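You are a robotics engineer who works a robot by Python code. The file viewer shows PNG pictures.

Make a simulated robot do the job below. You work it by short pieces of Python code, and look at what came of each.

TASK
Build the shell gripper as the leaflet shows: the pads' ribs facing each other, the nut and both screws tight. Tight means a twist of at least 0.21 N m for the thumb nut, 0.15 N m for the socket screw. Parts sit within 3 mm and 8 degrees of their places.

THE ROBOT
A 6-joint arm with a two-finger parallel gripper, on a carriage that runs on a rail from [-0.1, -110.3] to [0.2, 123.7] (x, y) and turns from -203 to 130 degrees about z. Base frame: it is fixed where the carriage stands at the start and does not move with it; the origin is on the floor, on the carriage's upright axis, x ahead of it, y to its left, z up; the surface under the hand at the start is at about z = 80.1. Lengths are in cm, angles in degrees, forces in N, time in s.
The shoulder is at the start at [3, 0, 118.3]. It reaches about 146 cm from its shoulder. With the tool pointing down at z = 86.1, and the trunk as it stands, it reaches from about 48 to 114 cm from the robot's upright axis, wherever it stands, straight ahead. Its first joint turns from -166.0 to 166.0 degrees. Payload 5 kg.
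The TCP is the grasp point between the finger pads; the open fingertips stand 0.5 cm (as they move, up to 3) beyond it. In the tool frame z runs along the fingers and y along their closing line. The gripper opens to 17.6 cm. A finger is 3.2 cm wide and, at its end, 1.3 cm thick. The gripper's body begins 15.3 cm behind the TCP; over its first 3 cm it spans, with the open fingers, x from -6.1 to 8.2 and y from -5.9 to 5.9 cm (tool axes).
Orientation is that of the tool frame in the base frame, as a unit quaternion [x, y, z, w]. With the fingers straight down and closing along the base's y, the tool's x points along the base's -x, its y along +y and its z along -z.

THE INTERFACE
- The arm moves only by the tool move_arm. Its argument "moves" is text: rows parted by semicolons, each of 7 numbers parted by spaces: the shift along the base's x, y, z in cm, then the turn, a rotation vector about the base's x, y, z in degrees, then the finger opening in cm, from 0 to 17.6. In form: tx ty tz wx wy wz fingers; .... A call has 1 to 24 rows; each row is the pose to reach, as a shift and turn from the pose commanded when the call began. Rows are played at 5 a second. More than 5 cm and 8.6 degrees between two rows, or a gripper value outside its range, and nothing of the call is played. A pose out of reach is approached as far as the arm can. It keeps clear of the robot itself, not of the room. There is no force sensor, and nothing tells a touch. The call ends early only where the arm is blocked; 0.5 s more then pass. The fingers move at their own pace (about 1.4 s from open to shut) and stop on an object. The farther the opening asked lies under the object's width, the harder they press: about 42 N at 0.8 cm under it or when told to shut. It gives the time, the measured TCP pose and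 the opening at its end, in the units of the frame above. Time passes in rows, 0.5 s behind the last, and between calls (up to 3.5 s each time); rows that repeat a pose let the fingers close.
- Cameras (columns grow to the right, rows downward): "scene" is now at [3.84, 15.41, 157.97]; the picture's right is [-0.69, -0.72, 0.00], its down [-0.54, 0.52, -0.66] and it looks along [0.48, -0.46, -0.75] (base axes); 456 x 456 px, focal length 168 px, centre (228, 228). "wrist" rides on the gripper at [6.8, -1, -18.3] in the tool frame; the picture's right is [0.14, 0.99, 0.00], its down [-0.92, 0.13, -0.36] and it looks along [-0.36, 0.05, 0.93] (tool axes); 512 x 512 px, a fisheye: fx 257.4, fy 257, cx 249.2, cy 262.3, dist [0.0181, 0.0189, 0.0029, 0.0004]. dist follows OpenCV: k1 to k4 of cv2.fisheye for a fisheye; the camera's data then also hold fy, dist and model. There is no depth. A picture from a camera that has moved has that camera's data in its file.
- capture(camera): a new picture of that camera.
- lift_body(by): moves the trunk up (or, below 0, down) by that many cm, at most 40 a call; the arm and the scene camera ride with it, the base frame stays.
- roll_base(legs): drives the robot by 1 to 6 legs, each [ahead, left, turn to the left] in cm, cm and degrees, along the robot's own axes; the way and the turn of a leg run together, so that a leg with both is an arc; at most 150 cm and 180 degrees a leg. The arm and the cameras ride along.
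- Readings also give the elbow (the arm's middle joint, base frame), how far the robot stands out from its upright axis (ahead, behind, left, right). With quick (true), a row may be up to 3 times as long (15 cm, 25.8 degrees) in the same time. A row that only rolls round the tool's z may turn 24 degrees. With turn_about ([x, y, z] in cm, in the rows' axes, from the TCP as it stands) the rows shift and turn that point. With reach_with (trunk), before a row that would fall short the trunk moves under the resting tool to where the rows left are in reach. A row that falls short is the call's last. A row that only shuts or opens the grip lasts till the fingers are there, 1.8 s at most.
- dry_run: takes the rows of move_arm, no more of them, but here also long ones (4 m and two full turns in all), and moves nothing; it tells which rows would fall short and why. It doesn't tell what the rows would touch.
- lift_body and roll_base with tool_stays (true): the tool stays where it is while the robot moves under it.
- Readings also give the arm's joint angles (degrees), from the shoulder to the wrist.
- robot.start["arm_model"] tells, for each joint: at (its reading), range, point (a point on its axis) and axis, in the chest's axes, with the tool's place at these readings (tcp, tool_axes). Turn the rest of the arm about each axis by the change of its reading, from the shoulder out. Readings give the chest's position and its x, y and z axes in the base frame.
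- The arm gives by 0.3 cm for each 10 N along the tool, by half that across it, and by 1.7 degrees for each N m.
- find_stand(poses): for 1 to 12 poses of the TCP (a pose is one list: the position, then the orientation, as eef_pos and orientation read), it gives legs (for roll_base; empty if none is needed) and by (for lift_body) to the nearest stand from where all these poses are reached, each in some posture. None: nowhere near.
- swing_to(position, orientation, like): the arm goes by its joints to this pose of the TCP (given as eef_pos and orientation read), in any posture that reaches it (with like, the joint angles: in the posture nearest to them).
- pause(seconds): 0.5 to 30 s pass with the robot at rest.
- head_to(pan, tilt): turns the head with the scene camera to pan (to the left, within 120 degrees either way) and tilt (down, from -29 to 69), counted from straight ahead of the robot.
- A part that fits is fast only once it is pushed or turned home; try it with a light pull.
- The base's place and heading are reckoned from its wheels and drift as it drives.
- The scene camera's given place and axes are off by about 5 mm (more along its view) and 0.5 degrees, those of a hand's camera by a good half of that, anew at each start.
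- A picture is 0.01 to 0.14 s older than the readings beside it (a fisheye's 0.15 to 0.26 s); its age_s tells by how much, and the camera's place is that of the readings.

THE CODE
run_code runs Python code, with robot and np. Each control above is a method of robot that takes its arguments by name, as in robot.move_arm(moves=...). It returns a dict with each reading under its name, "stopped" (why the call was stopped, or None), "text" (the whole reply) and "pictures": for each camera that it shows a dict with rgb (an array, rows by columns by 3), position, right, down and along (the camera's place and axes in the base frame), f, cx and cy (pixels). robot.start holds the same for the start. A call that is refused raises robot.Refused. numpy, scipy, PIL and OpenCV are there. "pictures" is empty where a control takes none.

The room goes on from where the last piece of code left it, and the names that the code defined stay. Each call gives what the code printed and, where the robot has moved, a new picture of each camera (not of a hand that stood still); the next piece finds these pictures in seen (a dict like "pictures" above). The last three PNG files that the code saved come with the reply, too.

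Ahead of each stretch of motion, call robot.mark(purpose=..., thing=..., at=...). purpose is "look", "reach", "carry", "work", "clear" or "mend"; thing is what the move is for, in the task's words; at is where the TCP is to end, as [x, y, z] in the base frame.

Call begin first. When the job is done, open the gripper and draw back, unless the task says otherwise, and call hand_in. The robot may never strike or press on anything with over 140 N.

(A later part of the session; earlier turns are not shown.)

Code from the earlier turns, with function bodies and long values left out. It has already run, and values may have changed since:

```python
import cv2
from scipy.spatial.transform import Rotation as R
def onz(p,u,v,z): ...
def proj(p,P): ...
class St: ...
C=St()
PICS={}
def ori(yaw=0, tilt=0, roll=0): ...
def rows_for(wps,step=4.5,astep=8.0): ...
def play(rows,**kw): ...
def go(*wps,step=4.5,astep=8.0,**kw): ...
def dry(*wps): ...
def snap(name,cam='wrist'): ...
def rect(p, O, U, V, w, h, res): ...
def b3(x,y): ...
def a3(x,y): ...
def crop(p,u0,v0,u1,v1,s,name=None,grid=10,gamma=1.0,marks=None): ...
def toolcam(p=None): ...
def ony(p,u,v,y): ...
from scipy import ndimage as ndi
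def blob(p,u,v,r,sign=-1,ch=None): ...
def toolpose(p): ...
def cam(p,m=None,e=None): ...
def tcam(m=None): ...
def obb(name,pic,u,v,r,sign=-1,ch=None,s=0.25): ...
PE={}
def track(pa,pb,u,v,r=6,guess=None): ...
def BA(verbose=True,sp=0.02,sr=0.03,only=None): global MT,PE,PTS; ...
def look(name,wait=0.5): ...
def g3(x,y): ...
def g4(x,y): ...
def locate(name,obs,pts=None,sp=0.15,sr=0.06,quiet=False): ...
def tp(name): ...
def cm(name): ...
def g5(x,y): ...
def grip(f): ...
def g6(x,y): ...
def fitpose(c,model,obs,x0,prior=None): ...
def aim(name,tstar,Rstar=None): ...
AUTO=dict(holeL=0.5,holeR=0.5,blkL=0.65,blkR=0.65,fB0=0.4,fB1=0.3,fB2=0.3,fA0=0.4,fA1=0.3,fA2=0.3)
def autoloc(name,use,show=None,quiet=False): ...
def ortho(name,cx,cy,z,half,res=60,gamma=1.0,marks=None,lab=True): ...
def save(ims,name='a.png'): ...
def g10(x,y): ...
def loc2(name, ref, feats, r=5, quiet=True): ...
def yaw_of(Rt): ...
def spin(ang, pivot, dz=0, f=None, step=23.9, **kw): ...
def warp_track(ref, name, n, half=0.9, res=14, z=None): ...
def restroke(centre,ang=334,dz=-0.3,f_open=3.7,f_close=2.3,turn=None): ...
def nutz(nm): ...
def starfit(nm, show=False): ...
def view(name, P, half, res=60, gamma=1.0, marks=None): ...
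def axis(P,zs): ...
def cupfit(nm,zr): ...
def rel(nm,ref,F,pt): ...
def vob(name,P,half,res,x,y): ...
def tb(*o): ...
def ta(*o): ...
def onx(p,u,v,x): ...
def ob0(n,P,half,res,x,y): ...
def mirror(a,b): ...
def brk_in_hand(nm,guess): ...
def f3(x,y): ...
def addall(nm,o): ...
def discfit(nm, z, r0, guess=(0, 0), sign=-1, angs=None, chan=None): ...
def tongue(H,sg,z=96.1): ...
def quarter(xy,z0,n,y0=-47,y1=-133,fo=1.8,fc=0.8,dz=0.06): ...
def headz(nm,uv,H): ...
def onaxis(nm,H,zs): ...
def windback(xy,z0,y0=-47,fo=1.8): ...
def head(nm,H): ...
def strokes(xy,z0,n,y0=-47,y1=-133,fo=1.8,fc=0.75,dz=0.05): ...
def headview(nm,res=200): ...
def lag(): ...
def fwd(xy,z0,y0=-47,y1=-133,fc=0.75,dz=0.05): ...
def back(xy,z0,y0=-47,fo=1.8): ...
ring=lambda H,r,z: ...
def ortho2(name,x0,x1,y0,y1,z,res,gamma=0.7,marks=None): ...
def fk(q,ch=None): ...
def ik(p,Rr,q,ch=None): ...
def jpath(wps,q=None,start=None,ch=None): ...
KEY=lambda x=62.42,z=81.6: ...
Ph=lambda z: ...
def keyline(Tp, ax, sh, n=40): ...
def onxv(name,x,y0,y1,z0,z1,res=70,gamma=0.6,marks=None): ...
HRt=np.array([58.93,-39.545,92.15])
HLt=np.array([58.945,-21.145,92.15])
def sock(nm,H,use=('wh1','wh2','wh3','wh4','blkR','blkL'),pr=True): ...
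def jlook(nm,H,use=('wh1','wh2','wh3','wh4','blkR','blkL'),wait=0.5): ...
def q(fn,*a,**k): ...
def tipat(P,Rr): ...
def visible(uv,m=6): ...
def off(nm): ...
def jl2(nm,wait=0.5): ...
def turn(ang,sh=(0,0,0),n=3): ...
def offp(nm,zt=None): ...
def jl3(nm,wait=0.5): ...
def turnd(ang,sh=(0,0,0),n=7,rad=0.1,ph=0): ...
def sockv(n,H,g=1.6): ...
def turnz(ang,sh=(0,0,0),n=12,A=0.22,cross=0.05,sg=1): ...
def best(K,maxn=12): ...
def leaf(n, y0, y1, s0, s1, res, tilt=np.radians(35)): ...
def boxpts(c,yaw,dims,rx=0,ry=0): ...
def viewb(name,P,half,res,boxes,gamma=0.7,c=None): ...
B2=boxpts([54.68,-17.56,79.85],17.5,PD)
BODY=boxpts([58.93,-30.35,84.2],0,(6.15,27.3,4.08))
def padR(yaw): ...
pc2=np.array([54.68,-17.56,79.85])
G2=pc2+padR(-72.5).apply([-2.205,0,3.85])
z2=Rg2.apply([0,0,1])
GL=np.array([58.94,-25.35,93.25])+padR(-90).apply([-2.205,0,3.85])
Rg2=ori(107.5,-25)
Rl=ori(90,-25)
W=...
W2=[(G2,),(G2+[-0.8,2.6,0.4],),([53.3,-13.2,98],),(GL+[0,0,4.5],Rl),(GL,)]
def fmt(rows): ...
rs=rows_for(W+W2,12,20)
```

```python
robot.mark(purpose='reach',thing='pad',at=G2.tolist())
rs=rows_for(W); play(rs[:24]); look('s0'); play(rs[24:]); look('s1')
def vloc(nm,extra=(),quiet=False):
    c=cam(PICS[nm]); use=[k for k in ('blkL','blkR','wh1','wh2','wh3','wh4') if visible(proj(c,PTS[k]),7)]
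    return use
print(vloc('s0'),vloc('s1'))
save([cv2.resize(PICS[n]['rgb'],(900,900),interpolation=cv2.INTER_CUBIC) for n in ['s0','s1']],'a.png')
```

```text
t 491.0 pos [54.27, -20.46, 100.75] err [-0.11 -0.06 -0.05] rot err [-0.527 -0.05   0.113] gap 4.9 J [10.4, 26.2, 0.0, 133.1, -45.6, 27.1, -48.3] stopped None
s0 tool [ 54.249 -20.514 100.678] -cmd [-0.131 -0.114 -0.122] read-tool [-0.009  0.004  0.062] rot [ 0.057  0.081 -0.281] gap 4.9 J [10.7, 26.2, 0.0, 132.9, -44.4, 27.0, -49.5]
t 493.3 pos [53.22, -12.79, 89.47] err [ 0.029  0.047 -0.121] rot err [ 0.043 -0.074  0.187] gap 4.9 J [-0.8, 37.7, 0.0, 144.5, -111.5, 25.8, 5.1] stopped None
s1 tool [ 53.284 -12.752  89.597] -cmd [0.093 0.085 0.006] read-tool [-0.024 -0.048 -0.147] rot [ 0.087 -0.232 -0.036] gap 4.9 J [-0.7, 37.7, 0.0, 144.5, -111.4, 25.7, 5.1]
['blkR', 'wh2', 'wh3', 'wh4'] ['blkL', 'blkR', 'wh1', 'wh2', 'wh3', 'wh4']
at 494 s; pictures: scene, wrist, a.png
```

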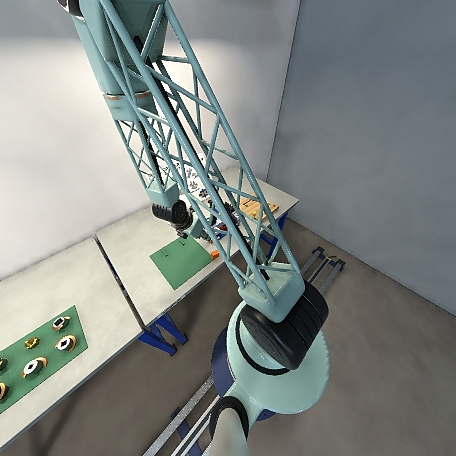

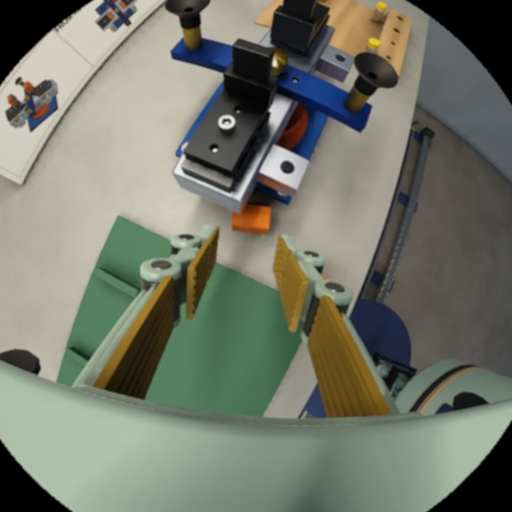

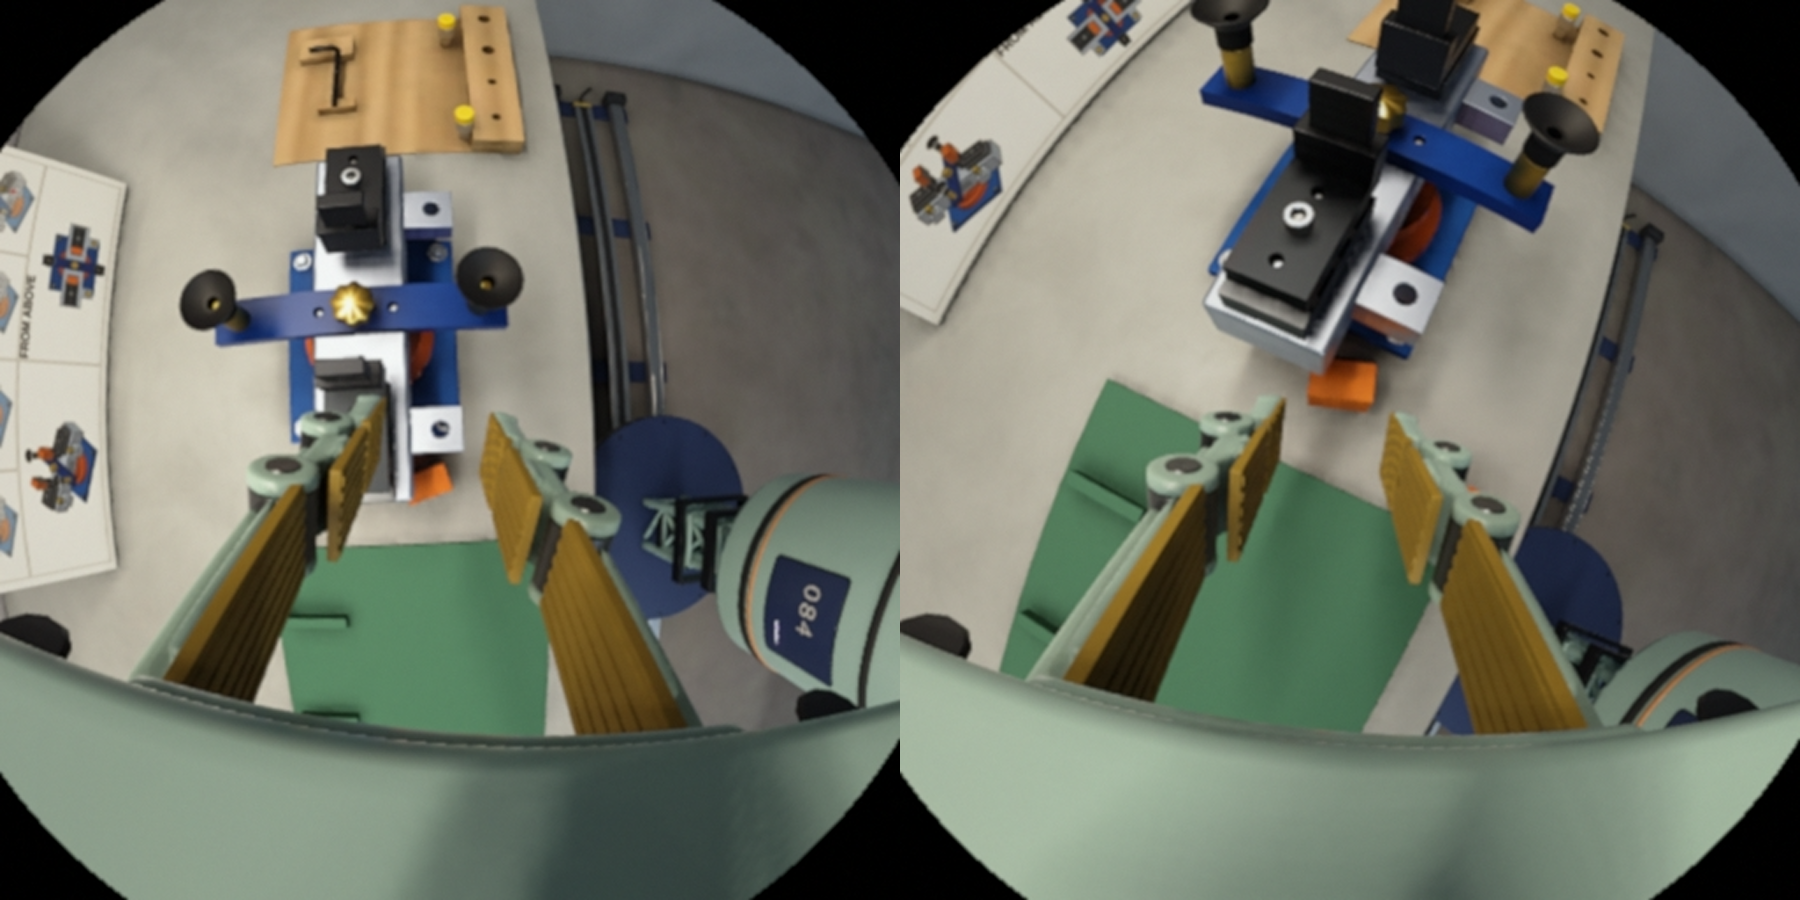

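```python
def aloc(nm,dark,bright=(),quiet=False,extra=None):
    p=PICS[nm]; c=cam(p); o={}
    for it in range(2):
        for n in dark:
            P=PTS[n]; d=np.linalg.norm(P-c['position']); uv=proj(c,P)
            if visible(uv,5): o[n]=(*blob(p,*uv,AUTO[n]*270/d+2.0),0.3)
        for n in bright:
            P=PTS[n]; uv=proj(c,P)
            if visible(uv,5): o[n]=(*blob(p,*uv,3.0,sign=1),0.5)
        if extra: o.update(extra)
        t,Rt=locate(nm,o,quiet=quiet or it==0); c=cm(nm)
    return t,Rt
DK=('blkL','blkR','wh1','wh2','wh3','wh4')
aloc('s0',DK); t,Rt=aloc('s1',DK); print('true-cmd',t-C.p)
def tg(H,sg): return [boxpts([H[0],H[1]+sg*4.2,93.25],0,(2.66,0.8,2.85))]
TL=tg(HLt,-1); TR=tg(HRt,1)
save([[viewb('s1',[55,-17.8,83.5],4,65,[B2,BODY]),viewb('s1',[58.94,-25.35,94.5],3,86.7,TL,0.5),viewb('s1',[58.94,-35.35,94.5],3,86.7,TR,0.5)],[viewb('s0',[55,-17.8,83.5],4,65,[B2,BODY]),viewb('s0',[58.94,-25.35,94.5],3,86.7,TL,0.5),viewb('s0',[58.94,-35.35,94.5],3,86.7,TR,0.5)]],'a.png')
```

```text
s0 e [-0.006  0.034  0.111 -0.022  0.006  0.003] tool [ 54.244 -20.48  100.789] res {'blkR': [-0.0, 0.2], 'wh2': [-0.1, -0.1], 'wh3': [0.0, -0.1], 'wh4': [0.1, 0.0]}
s1 e [-0.044  0.02   0.059 -0.017  0.001  0.025] tool [ 53.24  -12.731  89.656] res {'blkL': [0.1, 0.1], 'blkR': [-0.1, -0.0], 'wh1': [-0.1, -0.1], 'wh2': [0.0, -0.0], 'wh3': [0.1, -0.0], 'wh4': [-0.0, 0.1]}
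true-cmd [0.049 0.106 0.065]
at 494 s; pictures: a.png
```

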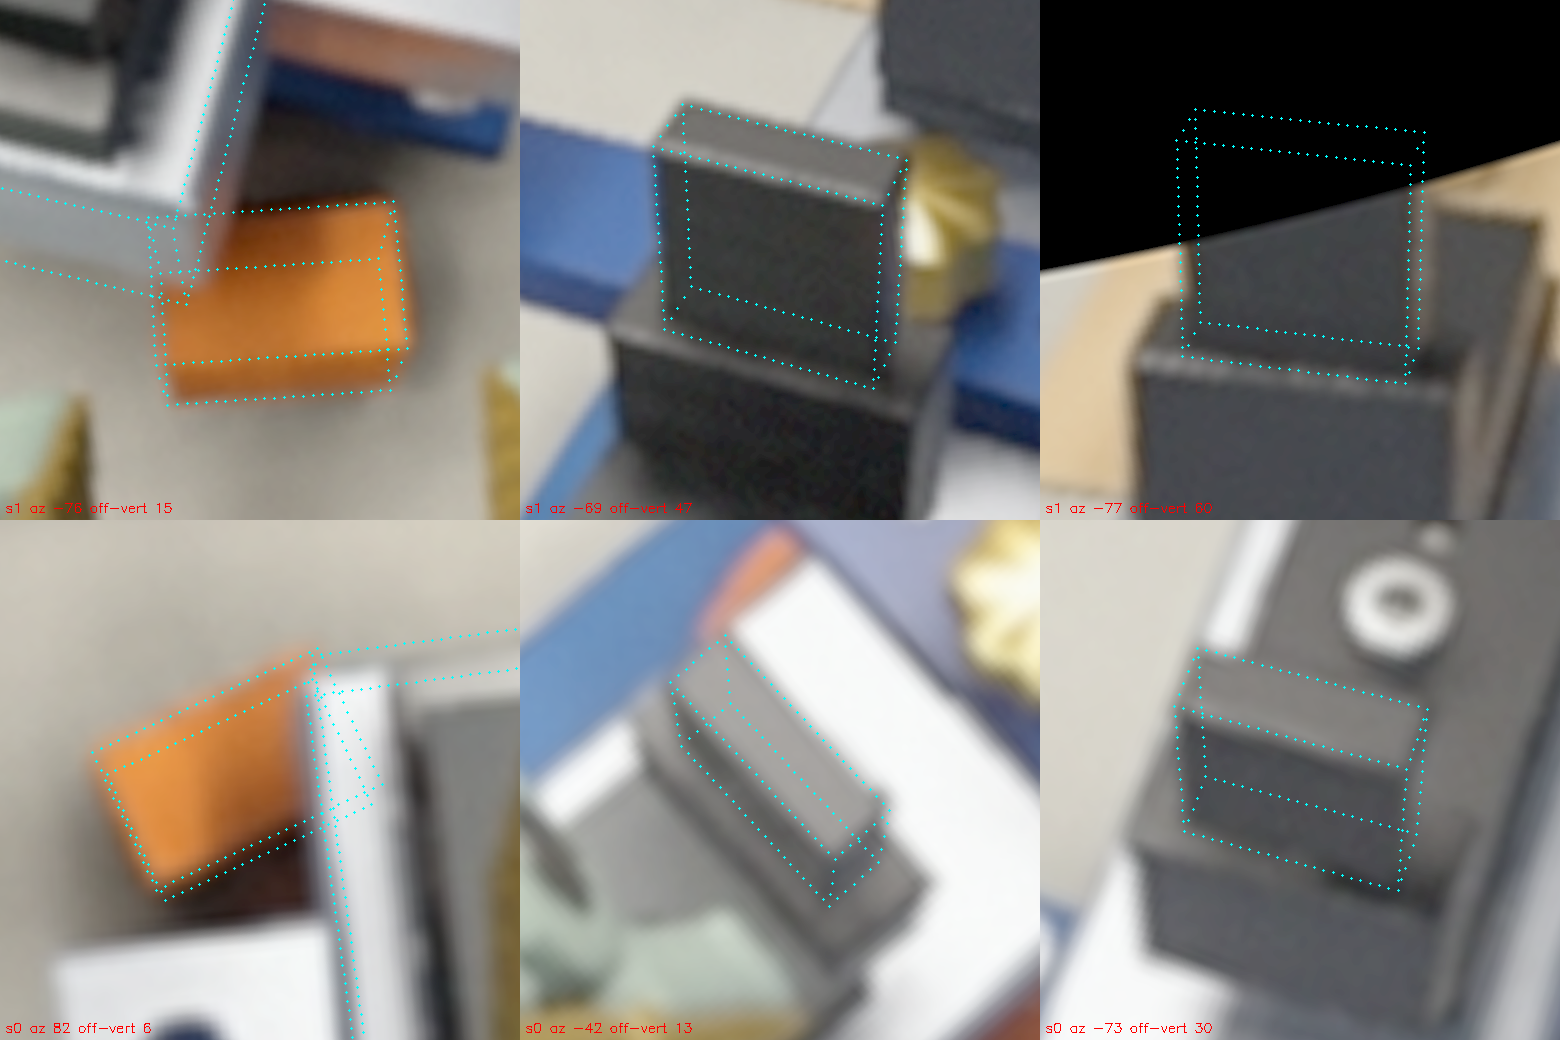

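```python
G2c=G2+[-0.07,-0.05,-0.03]
go((G2c-2.5*z2,None,4.9,2.2),(G2c,None,4.8,1.3))
look('s2'); t,Rt=aloc('s2',DK); print('true-cmd',t-C.p)
PD=(3.9,2.35,3.45); pc2=np.array([54.64,-17.55,79.85]); B2=boxpts(pc2,17.5,PD)
save([viewb('s2',[54.7,-17,82.5],5,90,[B2,BODY]),cv2.resize(PICS['s2']['rgb'],(900,900),interpolation=cv2.INTER_CUBIC)],'a.png')
```

```text
t 495.3 pos [53.83, -15.5, 83.65] err [-0.117  0.007 -0.02 ] rot err [ 0.152  0.37  -0.158] gap 4.77 J [2.6, 45.0, 0.0, 143.2, -124.1, 28.5, 15.7] stopped None
s2 tool [ 53.867 -15.58   83.562] -cmd [-0.08  -0.073 -0.108] read-tool [-0.027  0.07   0.088] rot [ 0.03   0.197 -0.086] gap 4.8 J [2.6, 45.0, 0.0, 143.2, -124.2, 28.6, 15.8]
s2 e [-0.065  0.005 -0.05   0.015 -0.042  0.327] tool [ 53.802 -15.576  83.512] res {'blkL': [0.1, 0.2], 'blkR': [1.3, -0.1], 'wh3': [-0.7, -0.3], 'wh4': [-3.4, -0.1]}
true-cmd [-0.145 -0.069 -0.158]
at 496 s; pictures: scene, wrist, a.png
```

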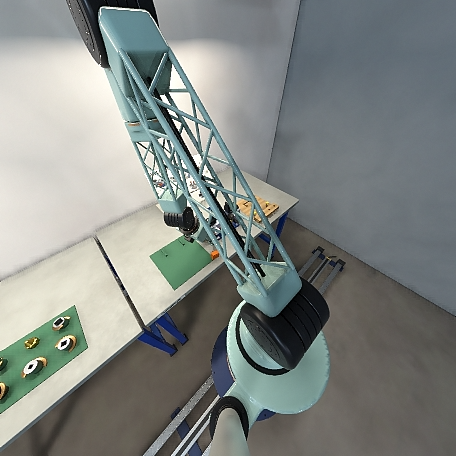

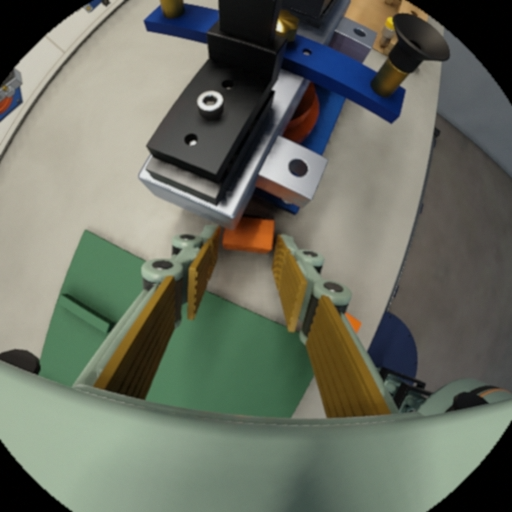

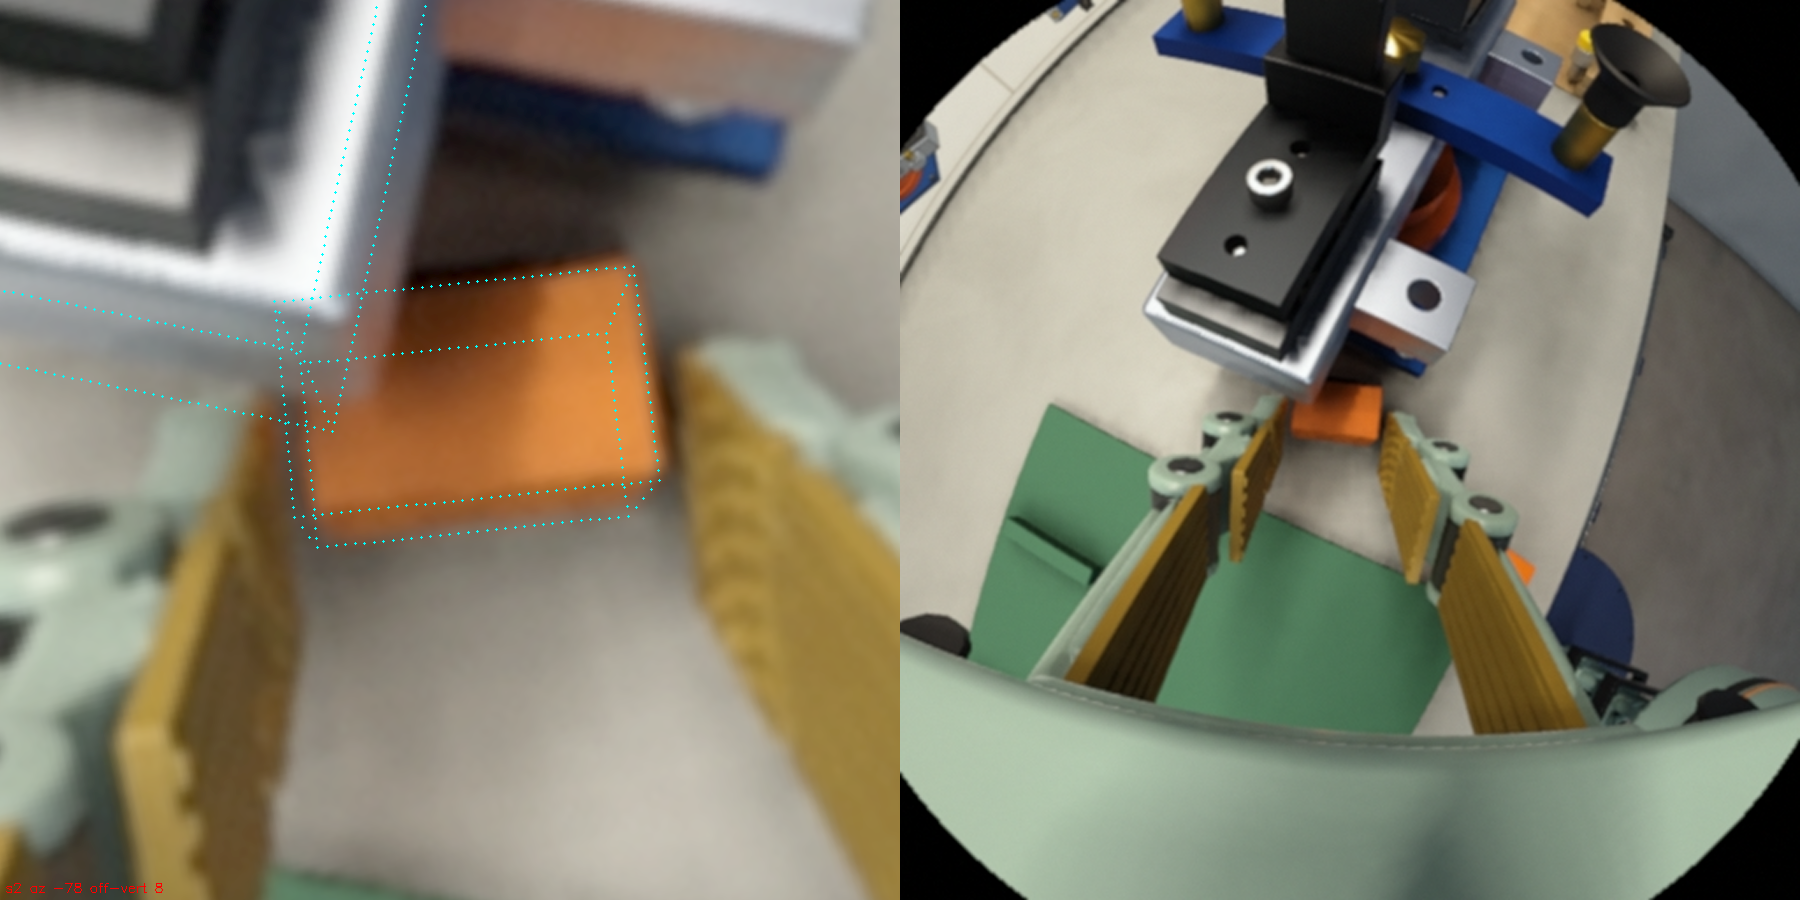

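```python
PTS['headL']=np.array([58.93,-21.15,92.15])
t,Rt=aloc('s2',('blkL','blkR'),('bhN',))
go((None,None,4.1),(None,None,2.9))
look('s3'); t,Rt=aloc('s3',('blkL','blkR'),('bhN',)); print('true-cmd',t-C.p)
save([viewb(n,[54.7,-17,82.5],4,100,[B2,BODY]) for n in ['s2','s3']],'a.png')
```

```text
s2 e [-0.036  0.062  0.048 -0.006 -0.     0.001] tool [ 53.831 -15.519  83.61 ] res {'blkL': [0.0, 0.0], 'blkR': [0.0, -0.0], 'bhN': [-0.0, -0.1]}
t 496.8 pos [53.85, -15.5, 83.64] err [-0.097  0.007 -0.03 ] rot err [ 0.152  0.37  -0.158] gap 3.8 J [2.6, 45.0, 0.0, 143.2, -124.2, 28.6, 15.8] stopped None
s3 tool [ 53.88  -15.577  83.552] -cmd [-0.067 -0.07  -0.118] read-tool [-0.03   0.077  0.088] rot [ 0.041  0.19  -0.077] gap 3.8 J [2.6, 45.0, 0.0, 143.2, -124.2, 28.6, 15.8]
s3 e [-0.04   0.058  0.051 -0.005 -0.     0.   ] tool [ 53.84  -15.519  83.602] res {'blkL': [0.0, 0.0], 'blkR': [0.0, -0.0], 'bhN': [-0.1, -0.1]}
true-cmd [-0.107 -0.012 -0.068]
at 497 s; pictures: scene, wrist, a.png
```

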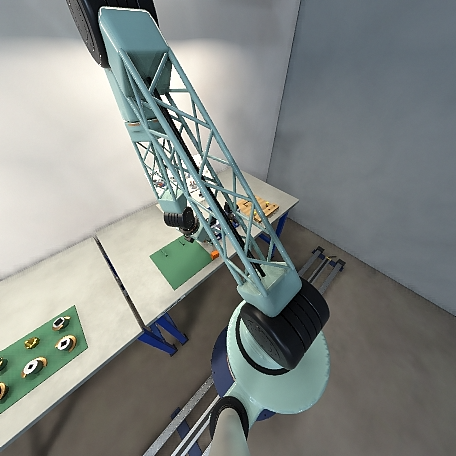

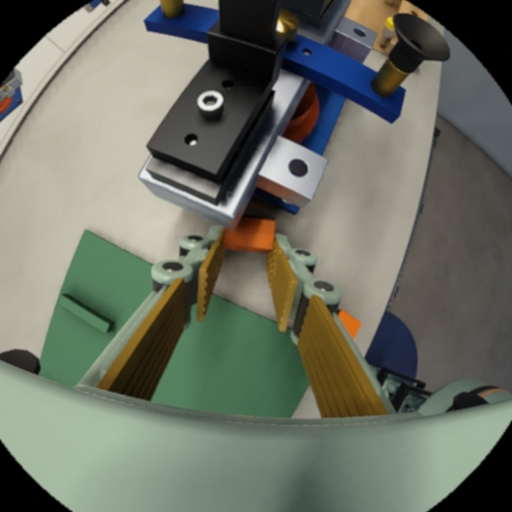

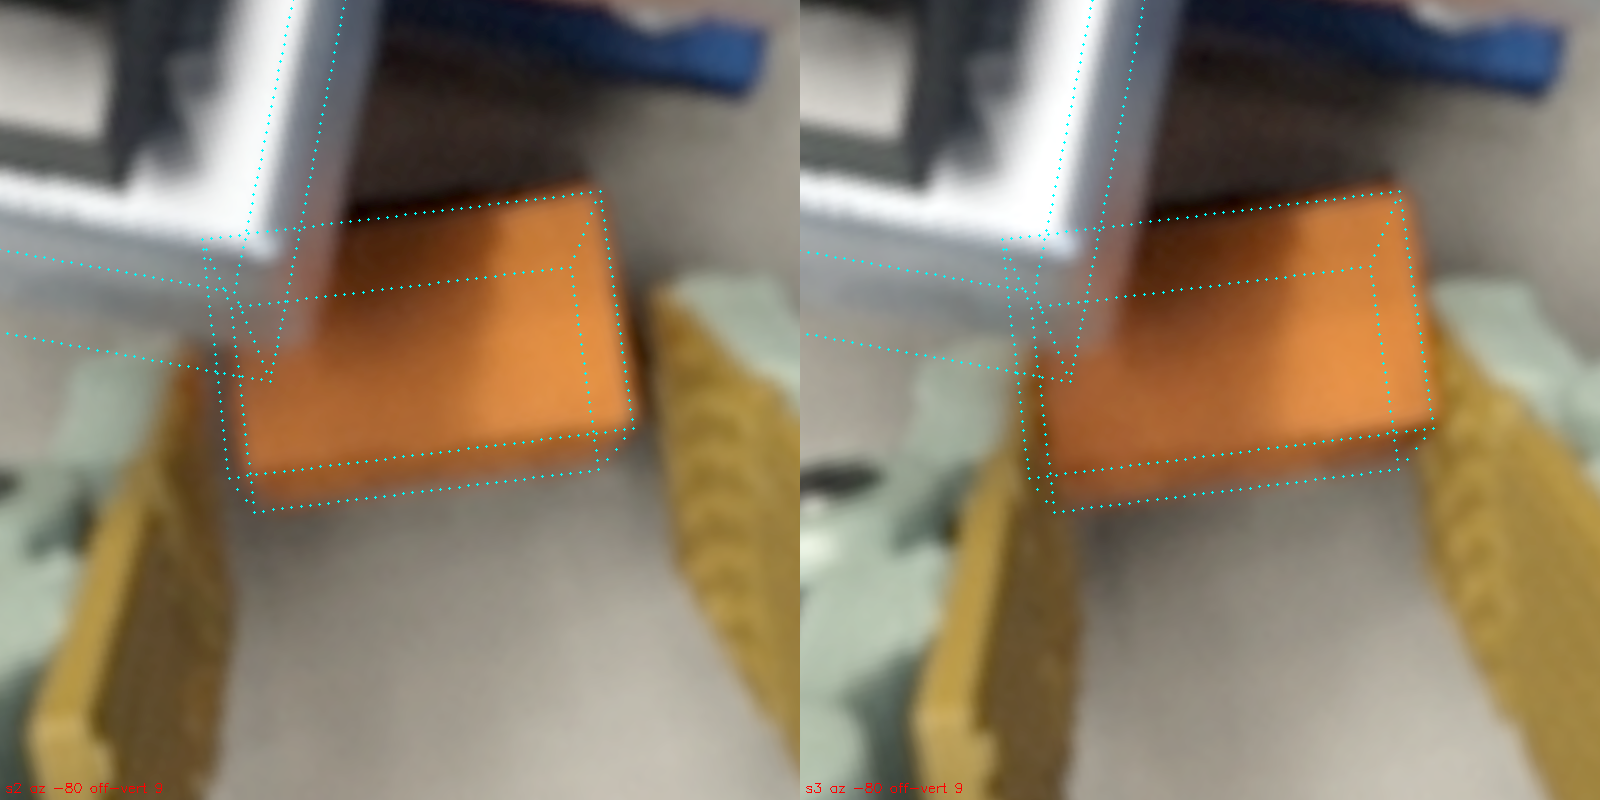

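```python
robot.mark(purpose='carry',thing='pad',at=GL.tolist())
back=-padR(-72.5).apply([1,0,0]); b=C.p.copy()
go((b+0.3*back+[0,0,0.35],),(b+2.7*back+[0,0,0.5],None,None,1.3),(b+3.1*back+[0,0,1.8],),(b+3.1*back+[0.3,0,9],None,None,3.6))
look('s4'); t,Rt=aloc('s4',('blkL','blkR','wh1','wh2','wh3'),('bhN',))
t3,R3=tp('s3'); Bt=R3.inv().apply(B2-t3)     # box corners in the tool frame
save([viewb('s4',t+Rt.apply(Bt.mean(0)),3.5,130,[t+Rt.apply(Bt)]),cv2.resize(PICS['s4']['rgb'],(910,910),interpolation=cv2.INTER_CUBIC)],'a.png')
```

```text
t 499.2 pos [53.24, -12.56, 92.67] err [-0.075 -0.009  0.   ] rot err [ 0.257  0.324 -0.072] gap 3.8 J [-0.8, 33.8, 0.0, 144.0, -101.5, 24.2, -5.6] stopped None
s4 tool [ 53.043 -12.641  92.712] -cmd [-0.272 -0.091  0.042] read-tool [ 0.177  0.101 -0.052] rot [ 0.028  0.181 -0.08 ] gap 3.8 J [-0.9, 33.8, 0.0, 144.0, -101.6, 24.3, -5.4]
s4 e [ 0.076  0.041 -0.038  0.018  0.002 -0.038] tool [ 53.119 -12.6    92.674] res {'blkL': [-0.1, -0.0], 'blkR': [-0.0, 0.0], 'wh1': [0.0, 0.1], 'wh2': [-0.0, 0.1], 'wh3': [0.1, 0.1], 'bhN': [-0.1, -0.3]}
at 500 s; pictures: scene, wrist, a.png
```

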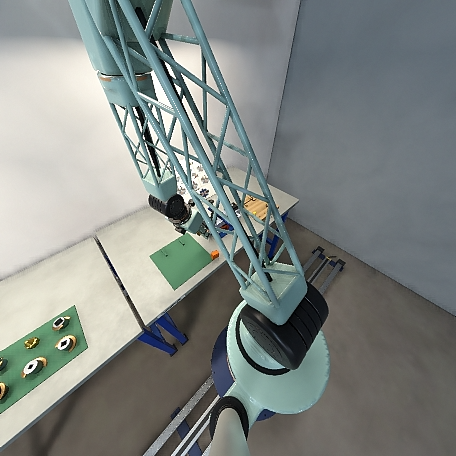

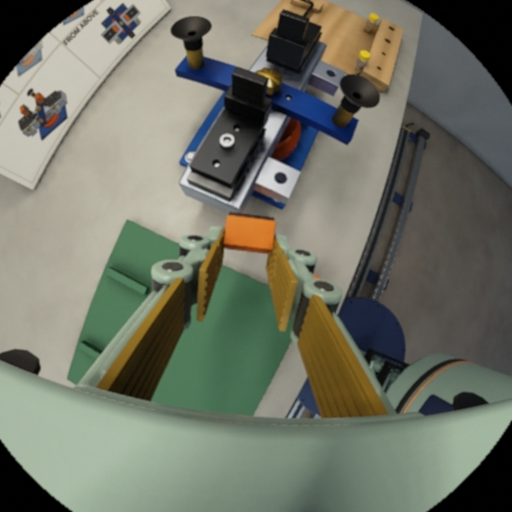

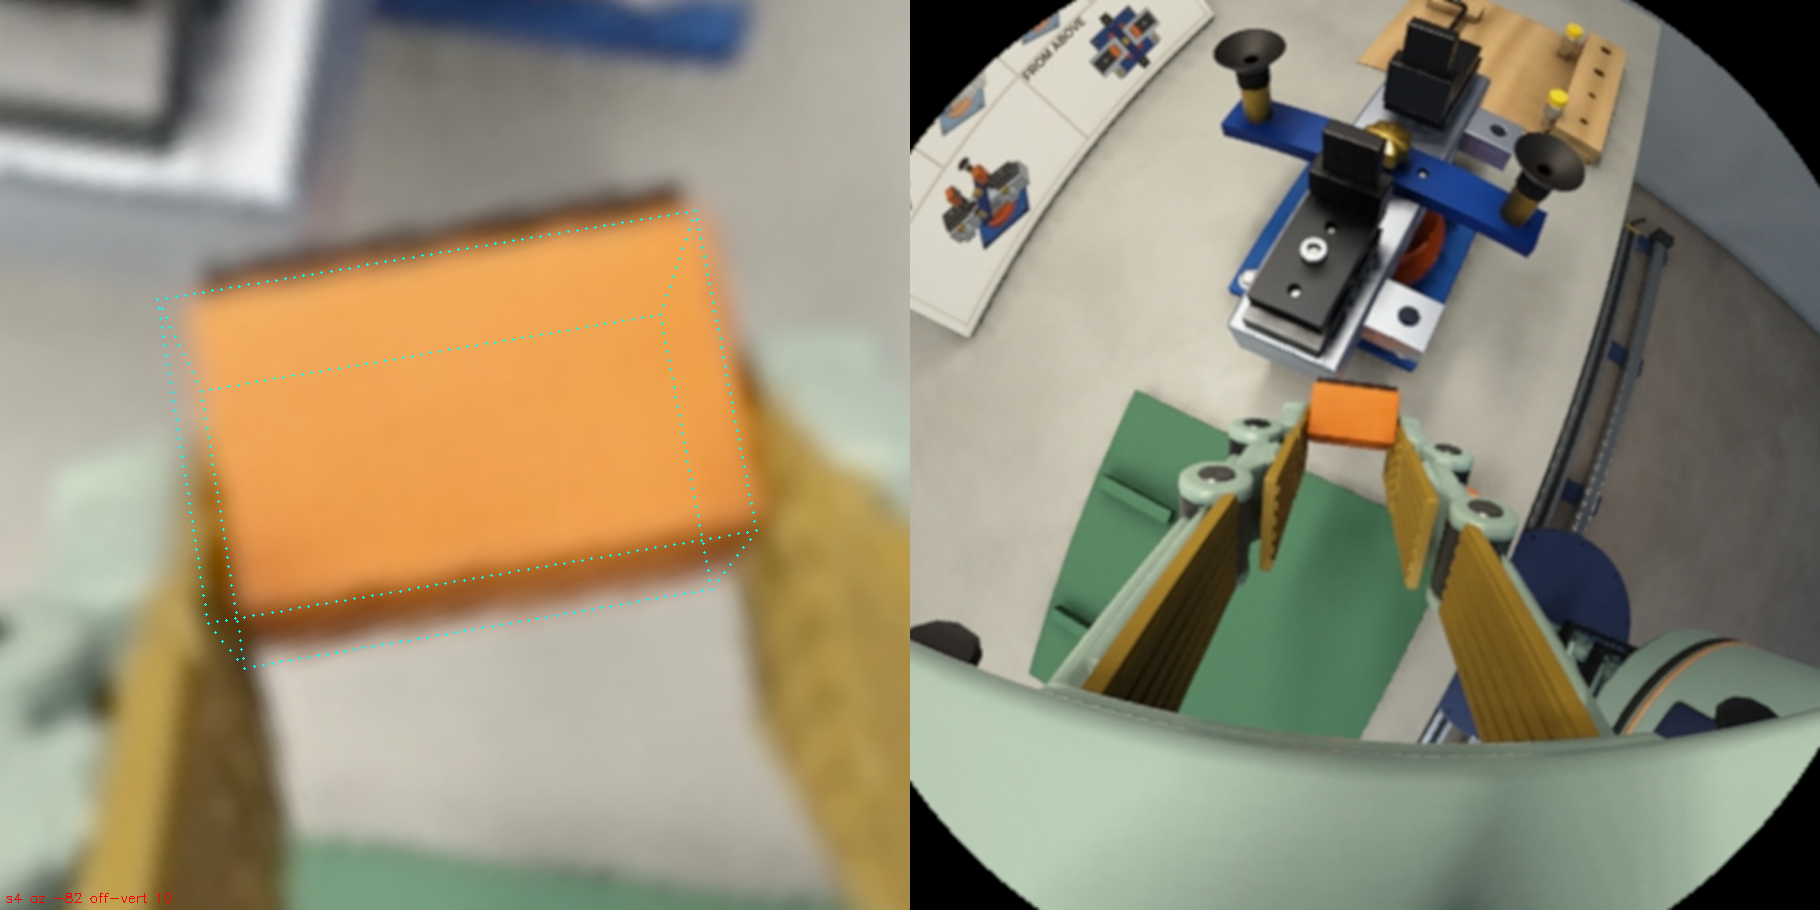

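```python
def padfit(nm,o_t,R_t,H=3.45,show=True):
    # o_t,R_t: pad frame in the tool frame (x: ribs' side, y: along, z up; origin bottom centre). returns edges on the top plane
    c=tcam(); c['rgb']=PICS[nm]['rgb']; res=100
    O=o_t+R_t.apply([2.2,2.8,H]); im=rect(c,O,R_t.apply([0,-1,0]),R_t.apply([-1,0,0]),5.6,4.4,res).astype(float)
    X=2.2-(np.arange(im.shape[0])+.5)/res; Y=2.8-(np.arange(im.shape[1])+.5)/res; g=im[...,0]*0.5+im[...,1]*0.5
    def ex(y0,y1,x0,x1,sg,ch):
        pr=ch[:,(Y>y0)&(Y<y1)].mean(1); d=sg*ndi.gaussian_filter1d(pr,4,order=1); m=(X>x0)&(X<x1); return X[m][np.argmax(d[m])]
    def ey(x0,x1,y0,y1,sg,ch):
        pr=ch[(X>x0)&(X<x1)].mean(0); d=sg*ndi.gaussian_filter1d(pr,4,order=1); m=(Y>y0)&(Y<y1); return Y[m][np.argmax(d[m])]
    rb=im[...,0]-im[...,2]
    out=dict(front=[ex(a,a+1.2,0.8,1.7,1,g) for a in (-1.6,0.4)],back=[ex(a,a+1.2,-1.5,-0.7,-1,g) for a in (-1.6,0.4)],
      backbot=[ex(a,a+1.2,-2.1,-0.9,1,im[...,2]) for a in (-1.6,0.4)],
      left=[ey(a,a+.5,1.4,2.4,1,ch) for a,ch in ((0.6,rb),(-0.9,im[...,0]))],right=[ey(a,a+.5,-2.4,-1.4,-1,ch) for a,ch in ((0.6,rb),(-0.9,im[...,0]))])
    print({k:np.round(v,3).tolist() for k,v in out.items()})
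    im=im.astype(np.uint8).copy()
    for x in (-1.15,0,1.15): cv2.line(im,(0,int((2.2-x)*res)),(25,int((2.2-x)*res)),(0,255,0),1)
    for y in (-1.9,0,1.9): cv2.line(im,(int((2.8-y)*res),0),(int((2.8-y)*res),25),(0,255,0),1)
    return im
o_t=R3.inv().apply(pc2-t3); R_t=R3.inv()*padR(-72.5)
save([padfit('s3',o_t,R_t),padfit('s4',o_t,R_t)],'a.png')
```

```text
{'front': [1.165, 0.805], 'back': [-1.115, -1.495], 'backbot': [-1.455, -1.425], 'left': [1.405, 1.685], 'right': [-2.025, -1.995]}
{'front': [1.185, 1.155], 'back': [-1.095, -1.125], 'backbot': [-1.445, -1.465], 'left': [1.755, 1.705], 'right': [-2.015, -1.995]}
at 500 s; pictures: a.png
```

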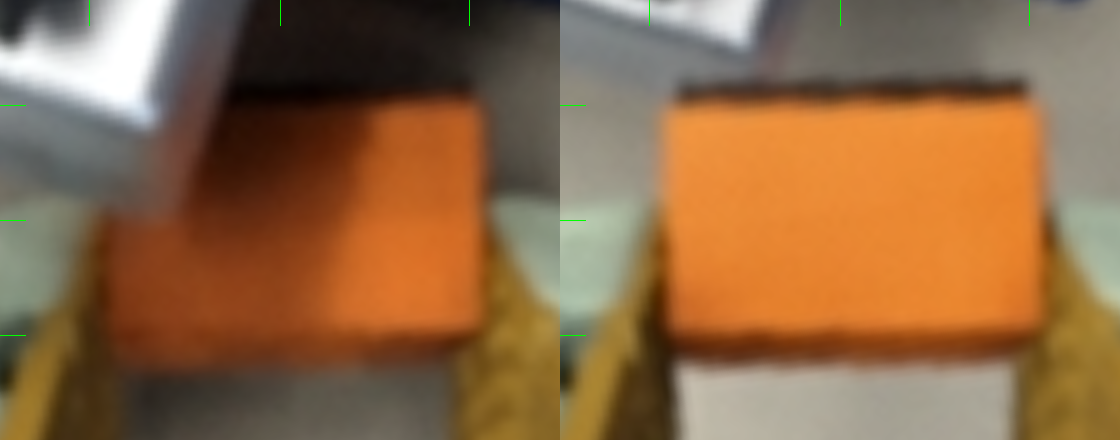

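```python
o_t=o_t+R_t.apply([0.05,-0.135,0]); PD=(3.75,2.28,3.45)
def padpose(P,yaw):
    Rt=padR(yaw)*R_t.inv(); return np.array(P,float)-Rt.apply(o_t),Rt
TLc=np.array([58.94,-25.35]); TRc=np.array([58.93,-35.35])
pa,Ra_=padpose([*TLc,96.7],-90); print(pa,Ra_.as_rotvec())
W=[([54.0,-14,99.5],ori(104,-25)),(pa+[-0.6,1.5,1.5],Ra_),(pa,None,None,1.2)]
dry(*W); go(*W)
look('s5'); t,Rt=aloc('s5',DK,('bhN','bhF')); print('pad',t+Rt.apply(o_t),(Rt*R_t).as_euler('ZYX',degrees=True))
Bt=o_t+R_t.apply(boxpts([0,0,0],90,PD))
save([viewb('s5',[*TLc,97],4.5,100,[t+Rt.apply(Bt)]+TL,0.6),cv2.resize(PICS['s5']['rgb'],(900,900),interpolation=cv2.INTER_CUBIC)],'a.png')
```

```text
[ 58.922 -23.123 100.452] [ 1.979 -1.98   0.434]
every row is in reach
t 501.4 pos [58.86, -23.2, 100.46] err [-0.062 -0.077  0.008] rot err [-0.097  0.146  0.007] gap 3.8 J [9.2, 29.2, 0.0, 129.7, -57.4, 29.8, -46.4] stopped None
s5 tool [ 58.811 -23.156 100.477] -cmd [-0.111 -0.033  0.025] read-tool [ 0.009  0.036 -0.107] rot [-0.192 -0.002  0.013] gap 3.8 J [9.1, 29.1, 0.0, 129.8, -57.7, 29.8, -46.1]
s5 e [-0.055  0.095 -0.008  0.009  0.005 -0.03 ] tool [ 58.756 -23.061 100.469] res {'blkR': [0.0, 0.1], 'wh1': [0.1, -0.0], 'wh2': [-0.0, -0.0], 'wh3': [0.0, 0.1], 'wh4': [0.1, 0.1], 'bhN': [0.0, -0.2], 'bhF': [-0.5, -0.1]}
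pad [ 58.773 -25.301  96.724] [-90.017  -0.183  -0.003]
at 502 s; pictures: scene, wrist, a.png
```

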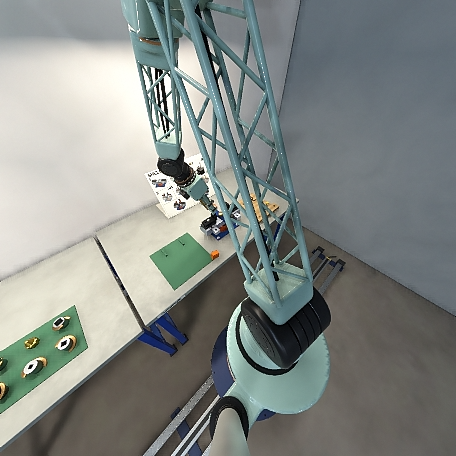

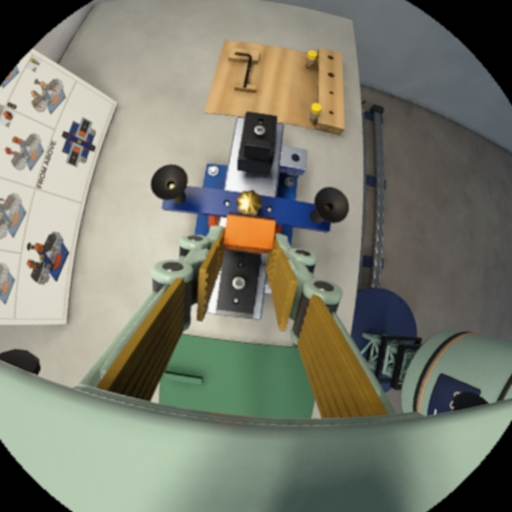

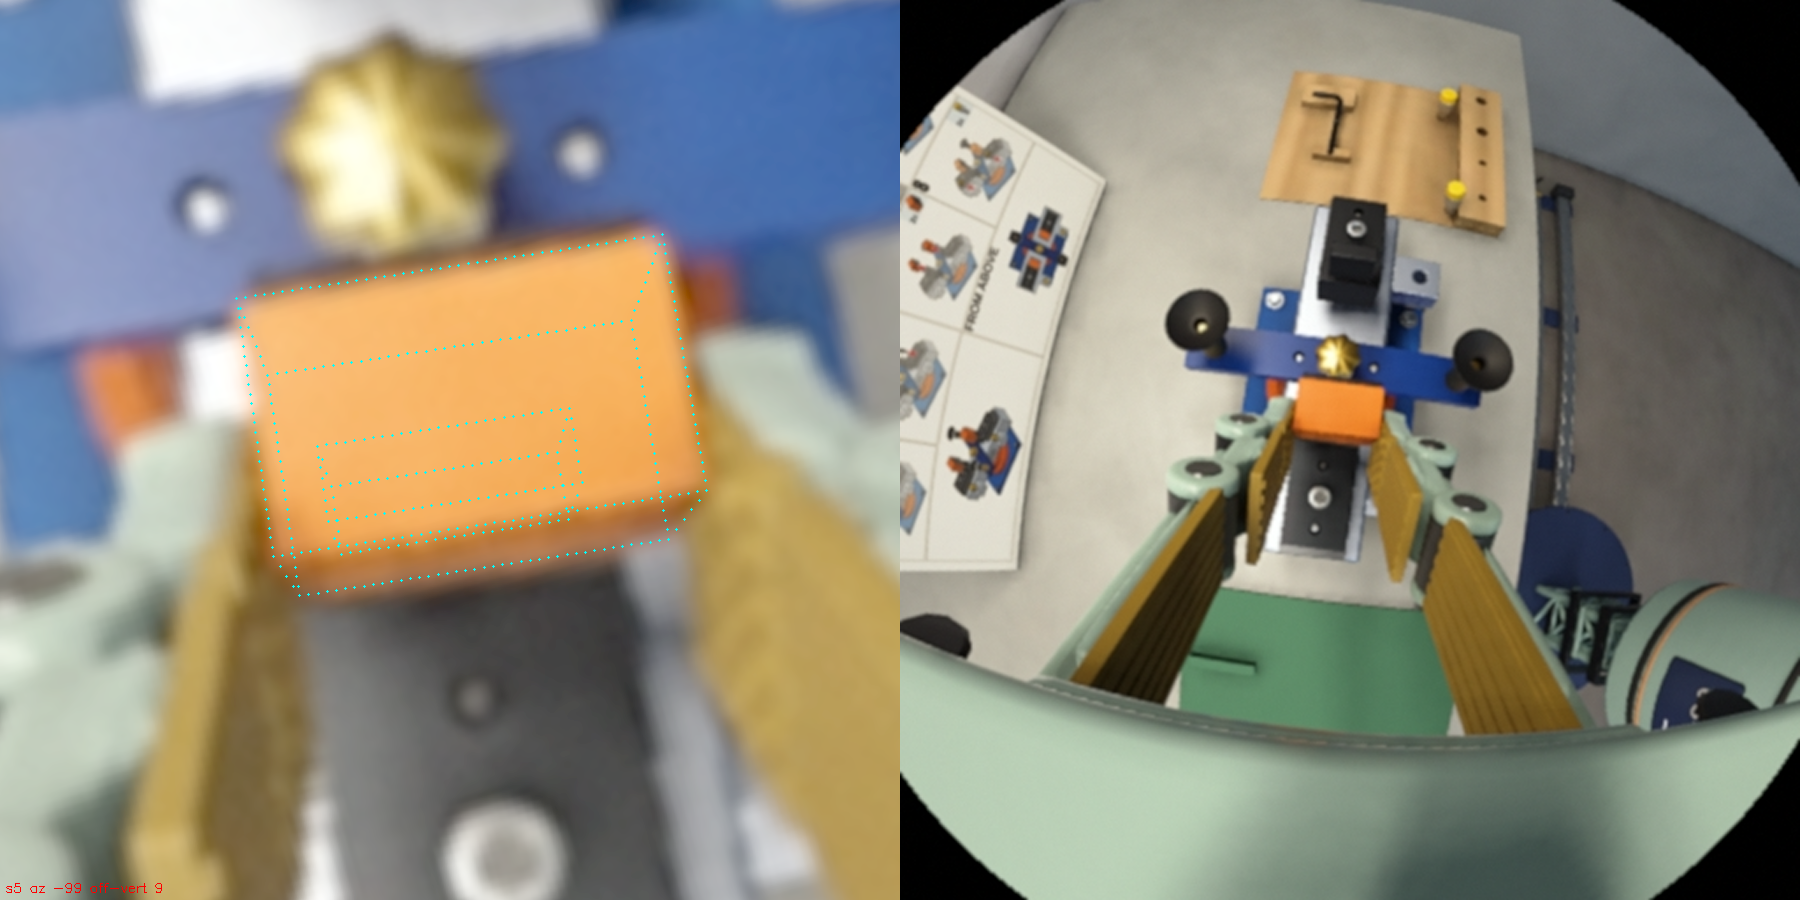

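```python
def headw(nm,H):
    c=cm(nm); p=PICS[nm]; uv=blob(p,*proj(c,H),0.65*262/np.linalg.norm(H-c['position'])+2.5,sign=1); out=[onz(c,*uv,92.15)[:2]]
    for s in (-2,2):
        P=np.array([H[0],H[1]+s,90.78]); g=proj(c,P)
        out.append(onz(c,*blob(p,*g,3.0,sign=1),90.78)[:2]-[0,s])
    return np.array(out)
print(headw('s5',HLt)); print(headw('s4',HLt)); print(headw('s1',HLt))
robot.mark(purpose='work',thing='pad',at=padpose([*TLc,93.25],-90)[0].tolist())
b=C.p+[0.13,-0.04,0]
go((b+[0,0,-0.3],),(b+[0,0,-1.2],None,None,0.3))
look('s6'); t,Rt=aloc('s6',DK,('bhN','bhF')); print('pad',t+Rt.apply(o_t),'true-cmd',t-C.p); print(headw('s6',HLt))
save([padfit(n,o_t,R_t) for n in ['s5','s6']],'a.png')
```

```text
[[ 59.    -21.136]
 [ 58.946 -21.192]
 [ 58.954 -21.15 ]]
[[ 58.876 -21.147]
 [ 58.939 -21.278]
 [ 58.937 -21.212]]
[[ 58.897 -21.161]
 [ 59.005 -21.34 ]
 [ 58.997 -21.257]]
t 502.9 pos [58.94, -23.17, 99.89] err [-0.112 -0.007  0.638] rot err [-1.081 -0.205 -0.08 ] gap 3.8 J [8.6, 29.9, 0.0, 129.9, -60.0, 30.0, -43.0] stopped None
s6 tool [ 58.905 -23.058  99.779] -cmd [-0.147  0.104  0.527] read-tool [ 0.055 -0.112  0.111] rot [-1.034 -0.175 -0.149] gap 3.8 J [8.6, 29.9, 0.0, 129.9, -59.9, 30.0, -43.2]
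s6 e [-0.     0.012  0.054  0.001  0.007 -0.032] tool [ 58.905 -23.046  99.834] res {'blkR': [-0.1, 0.0], 'wh1': [0.1, 0.0], 'wh2': [0.0, 0.0], 'wh3': [0.0, -0.0], 'wh4': [0.1, 0.1], 'bhN': [0.2, -0.2], 'bhF': [-0.6, -0.1]}
pad [ 58.926 -25.341  96.122] true-cmd [-0.147  0.117  0.582]
code8:12: RuntimeWarning: divide by zero encountered in divide
  w=np.clip(d/d.max()-0.3,0,0.4)
code8:12: RuntimeWarning: invalid value encountered in divide
  w=np.clip(d/d.max()-0.3,0,0.4)
[[ 58.957 -21.112]
 [    nan     nan]
 [ 58.917 -21.161]]
{'front': [1.145, 1.115], 'back': [-1.135, -1.175], 'backbot': [-1.425, -1.375], 'left': [1.885, 1.855], 'right': [-1.895, -1.855]}
{'front': [1.145, 1.125], 'back': [-1.135, -1.185], 'backbot': [-1.375, -1.385], 'left': [1.885, 1.845], 'right': [-1.895, -1.855]}
at 503 s; pictures: scene, wrist, a.png
```

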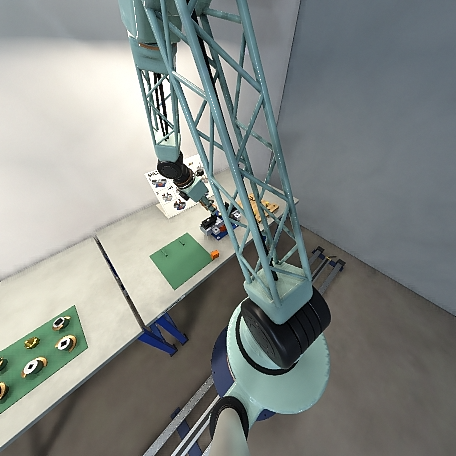

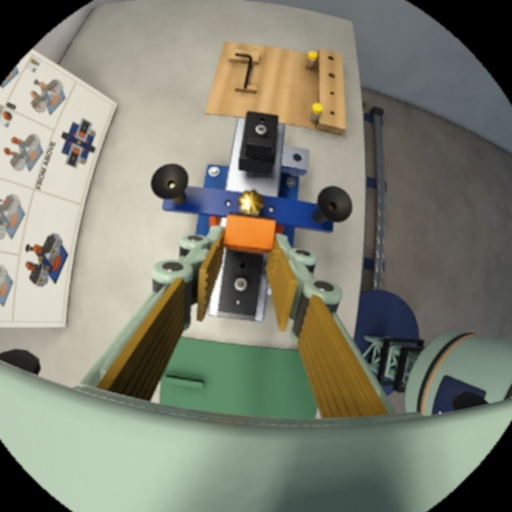

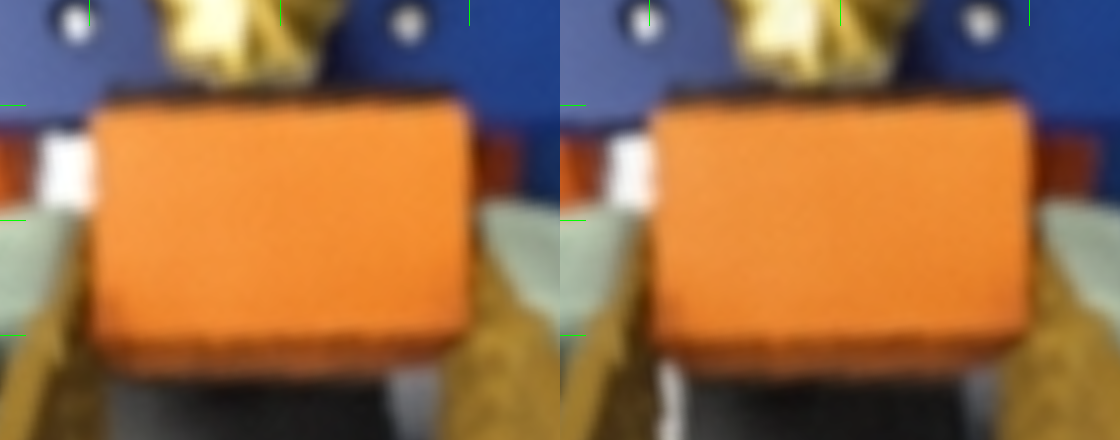

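```python
L=best([58.94,-25.35,96.1],60); L=[l for l in L if l[1] in PE and l[1][0] not in 'wncd']; print(L)
def tmk(c): return [[c[0]+sx*1.33,c[1]+sy*0.4] for sx in (-1,1) for sy in (-1,1)]
ns=[l[1] for l in sorted(L,key=lambda l:l[3])[:8]]; print(ns)
save([[ortho(n,*TLc,96.1,2.0,res=100,gamma=0.55,marks=tmk(TLc)) for n in ns[:4]],[ortho(n,*TLc,96.1,2.0,res=100,gamma=0.55,marks=tmk(TLc)) for n in ns[4:8]],[ortho(n,*TLc,96.1,2.0,res=100,gamma=0.55,marks=tmk(TLc)) for n in ['s1','s4','m0','m8']]],'a.png')
```

```text
[(17.7, 'e3', 83, 21), (18.9, 'g9', 116, 31), (19.0, 'g8', 115, 31), (19.3, 'g7', 114, 30), (19.5, 'h0', 62, 34), (19.5, 'h1', 62, 34), (19.5, 'h2', 62, 34), (19.7, 'g10', 62, 34), (19.7, 's1', -69, 50), (20.0, 'g6', 62, 34), (20.7, 'e0', -36, 61), (21.0, 'g5', 62, 32), (21.5, 'g4', 62, 32), (21.6, 'g3', 62, 30), (21.8, 's4', -69, 44), (24.5, 's0', -42, 14), (25.8, 'm8', 75, 21), (25.9, 'm7', 74, 21), (26.0, 'm6', 72, 22), (26.3, 'm5', 72, 22), (26.7, 'm4', 69, 23), (27.1, 'm3', 67, 25), (27.5, 'm2', 66, 27), (27.9, 'm1', 65, 28), (28.5, 'm0', 65, 27), (32.8, 'k12', 63, 36)]
['s0', 'e3', 'm8', 'm7', 'm6', 'm5', 'm4', 'm3']
at 503 s; pictures: a.png
```

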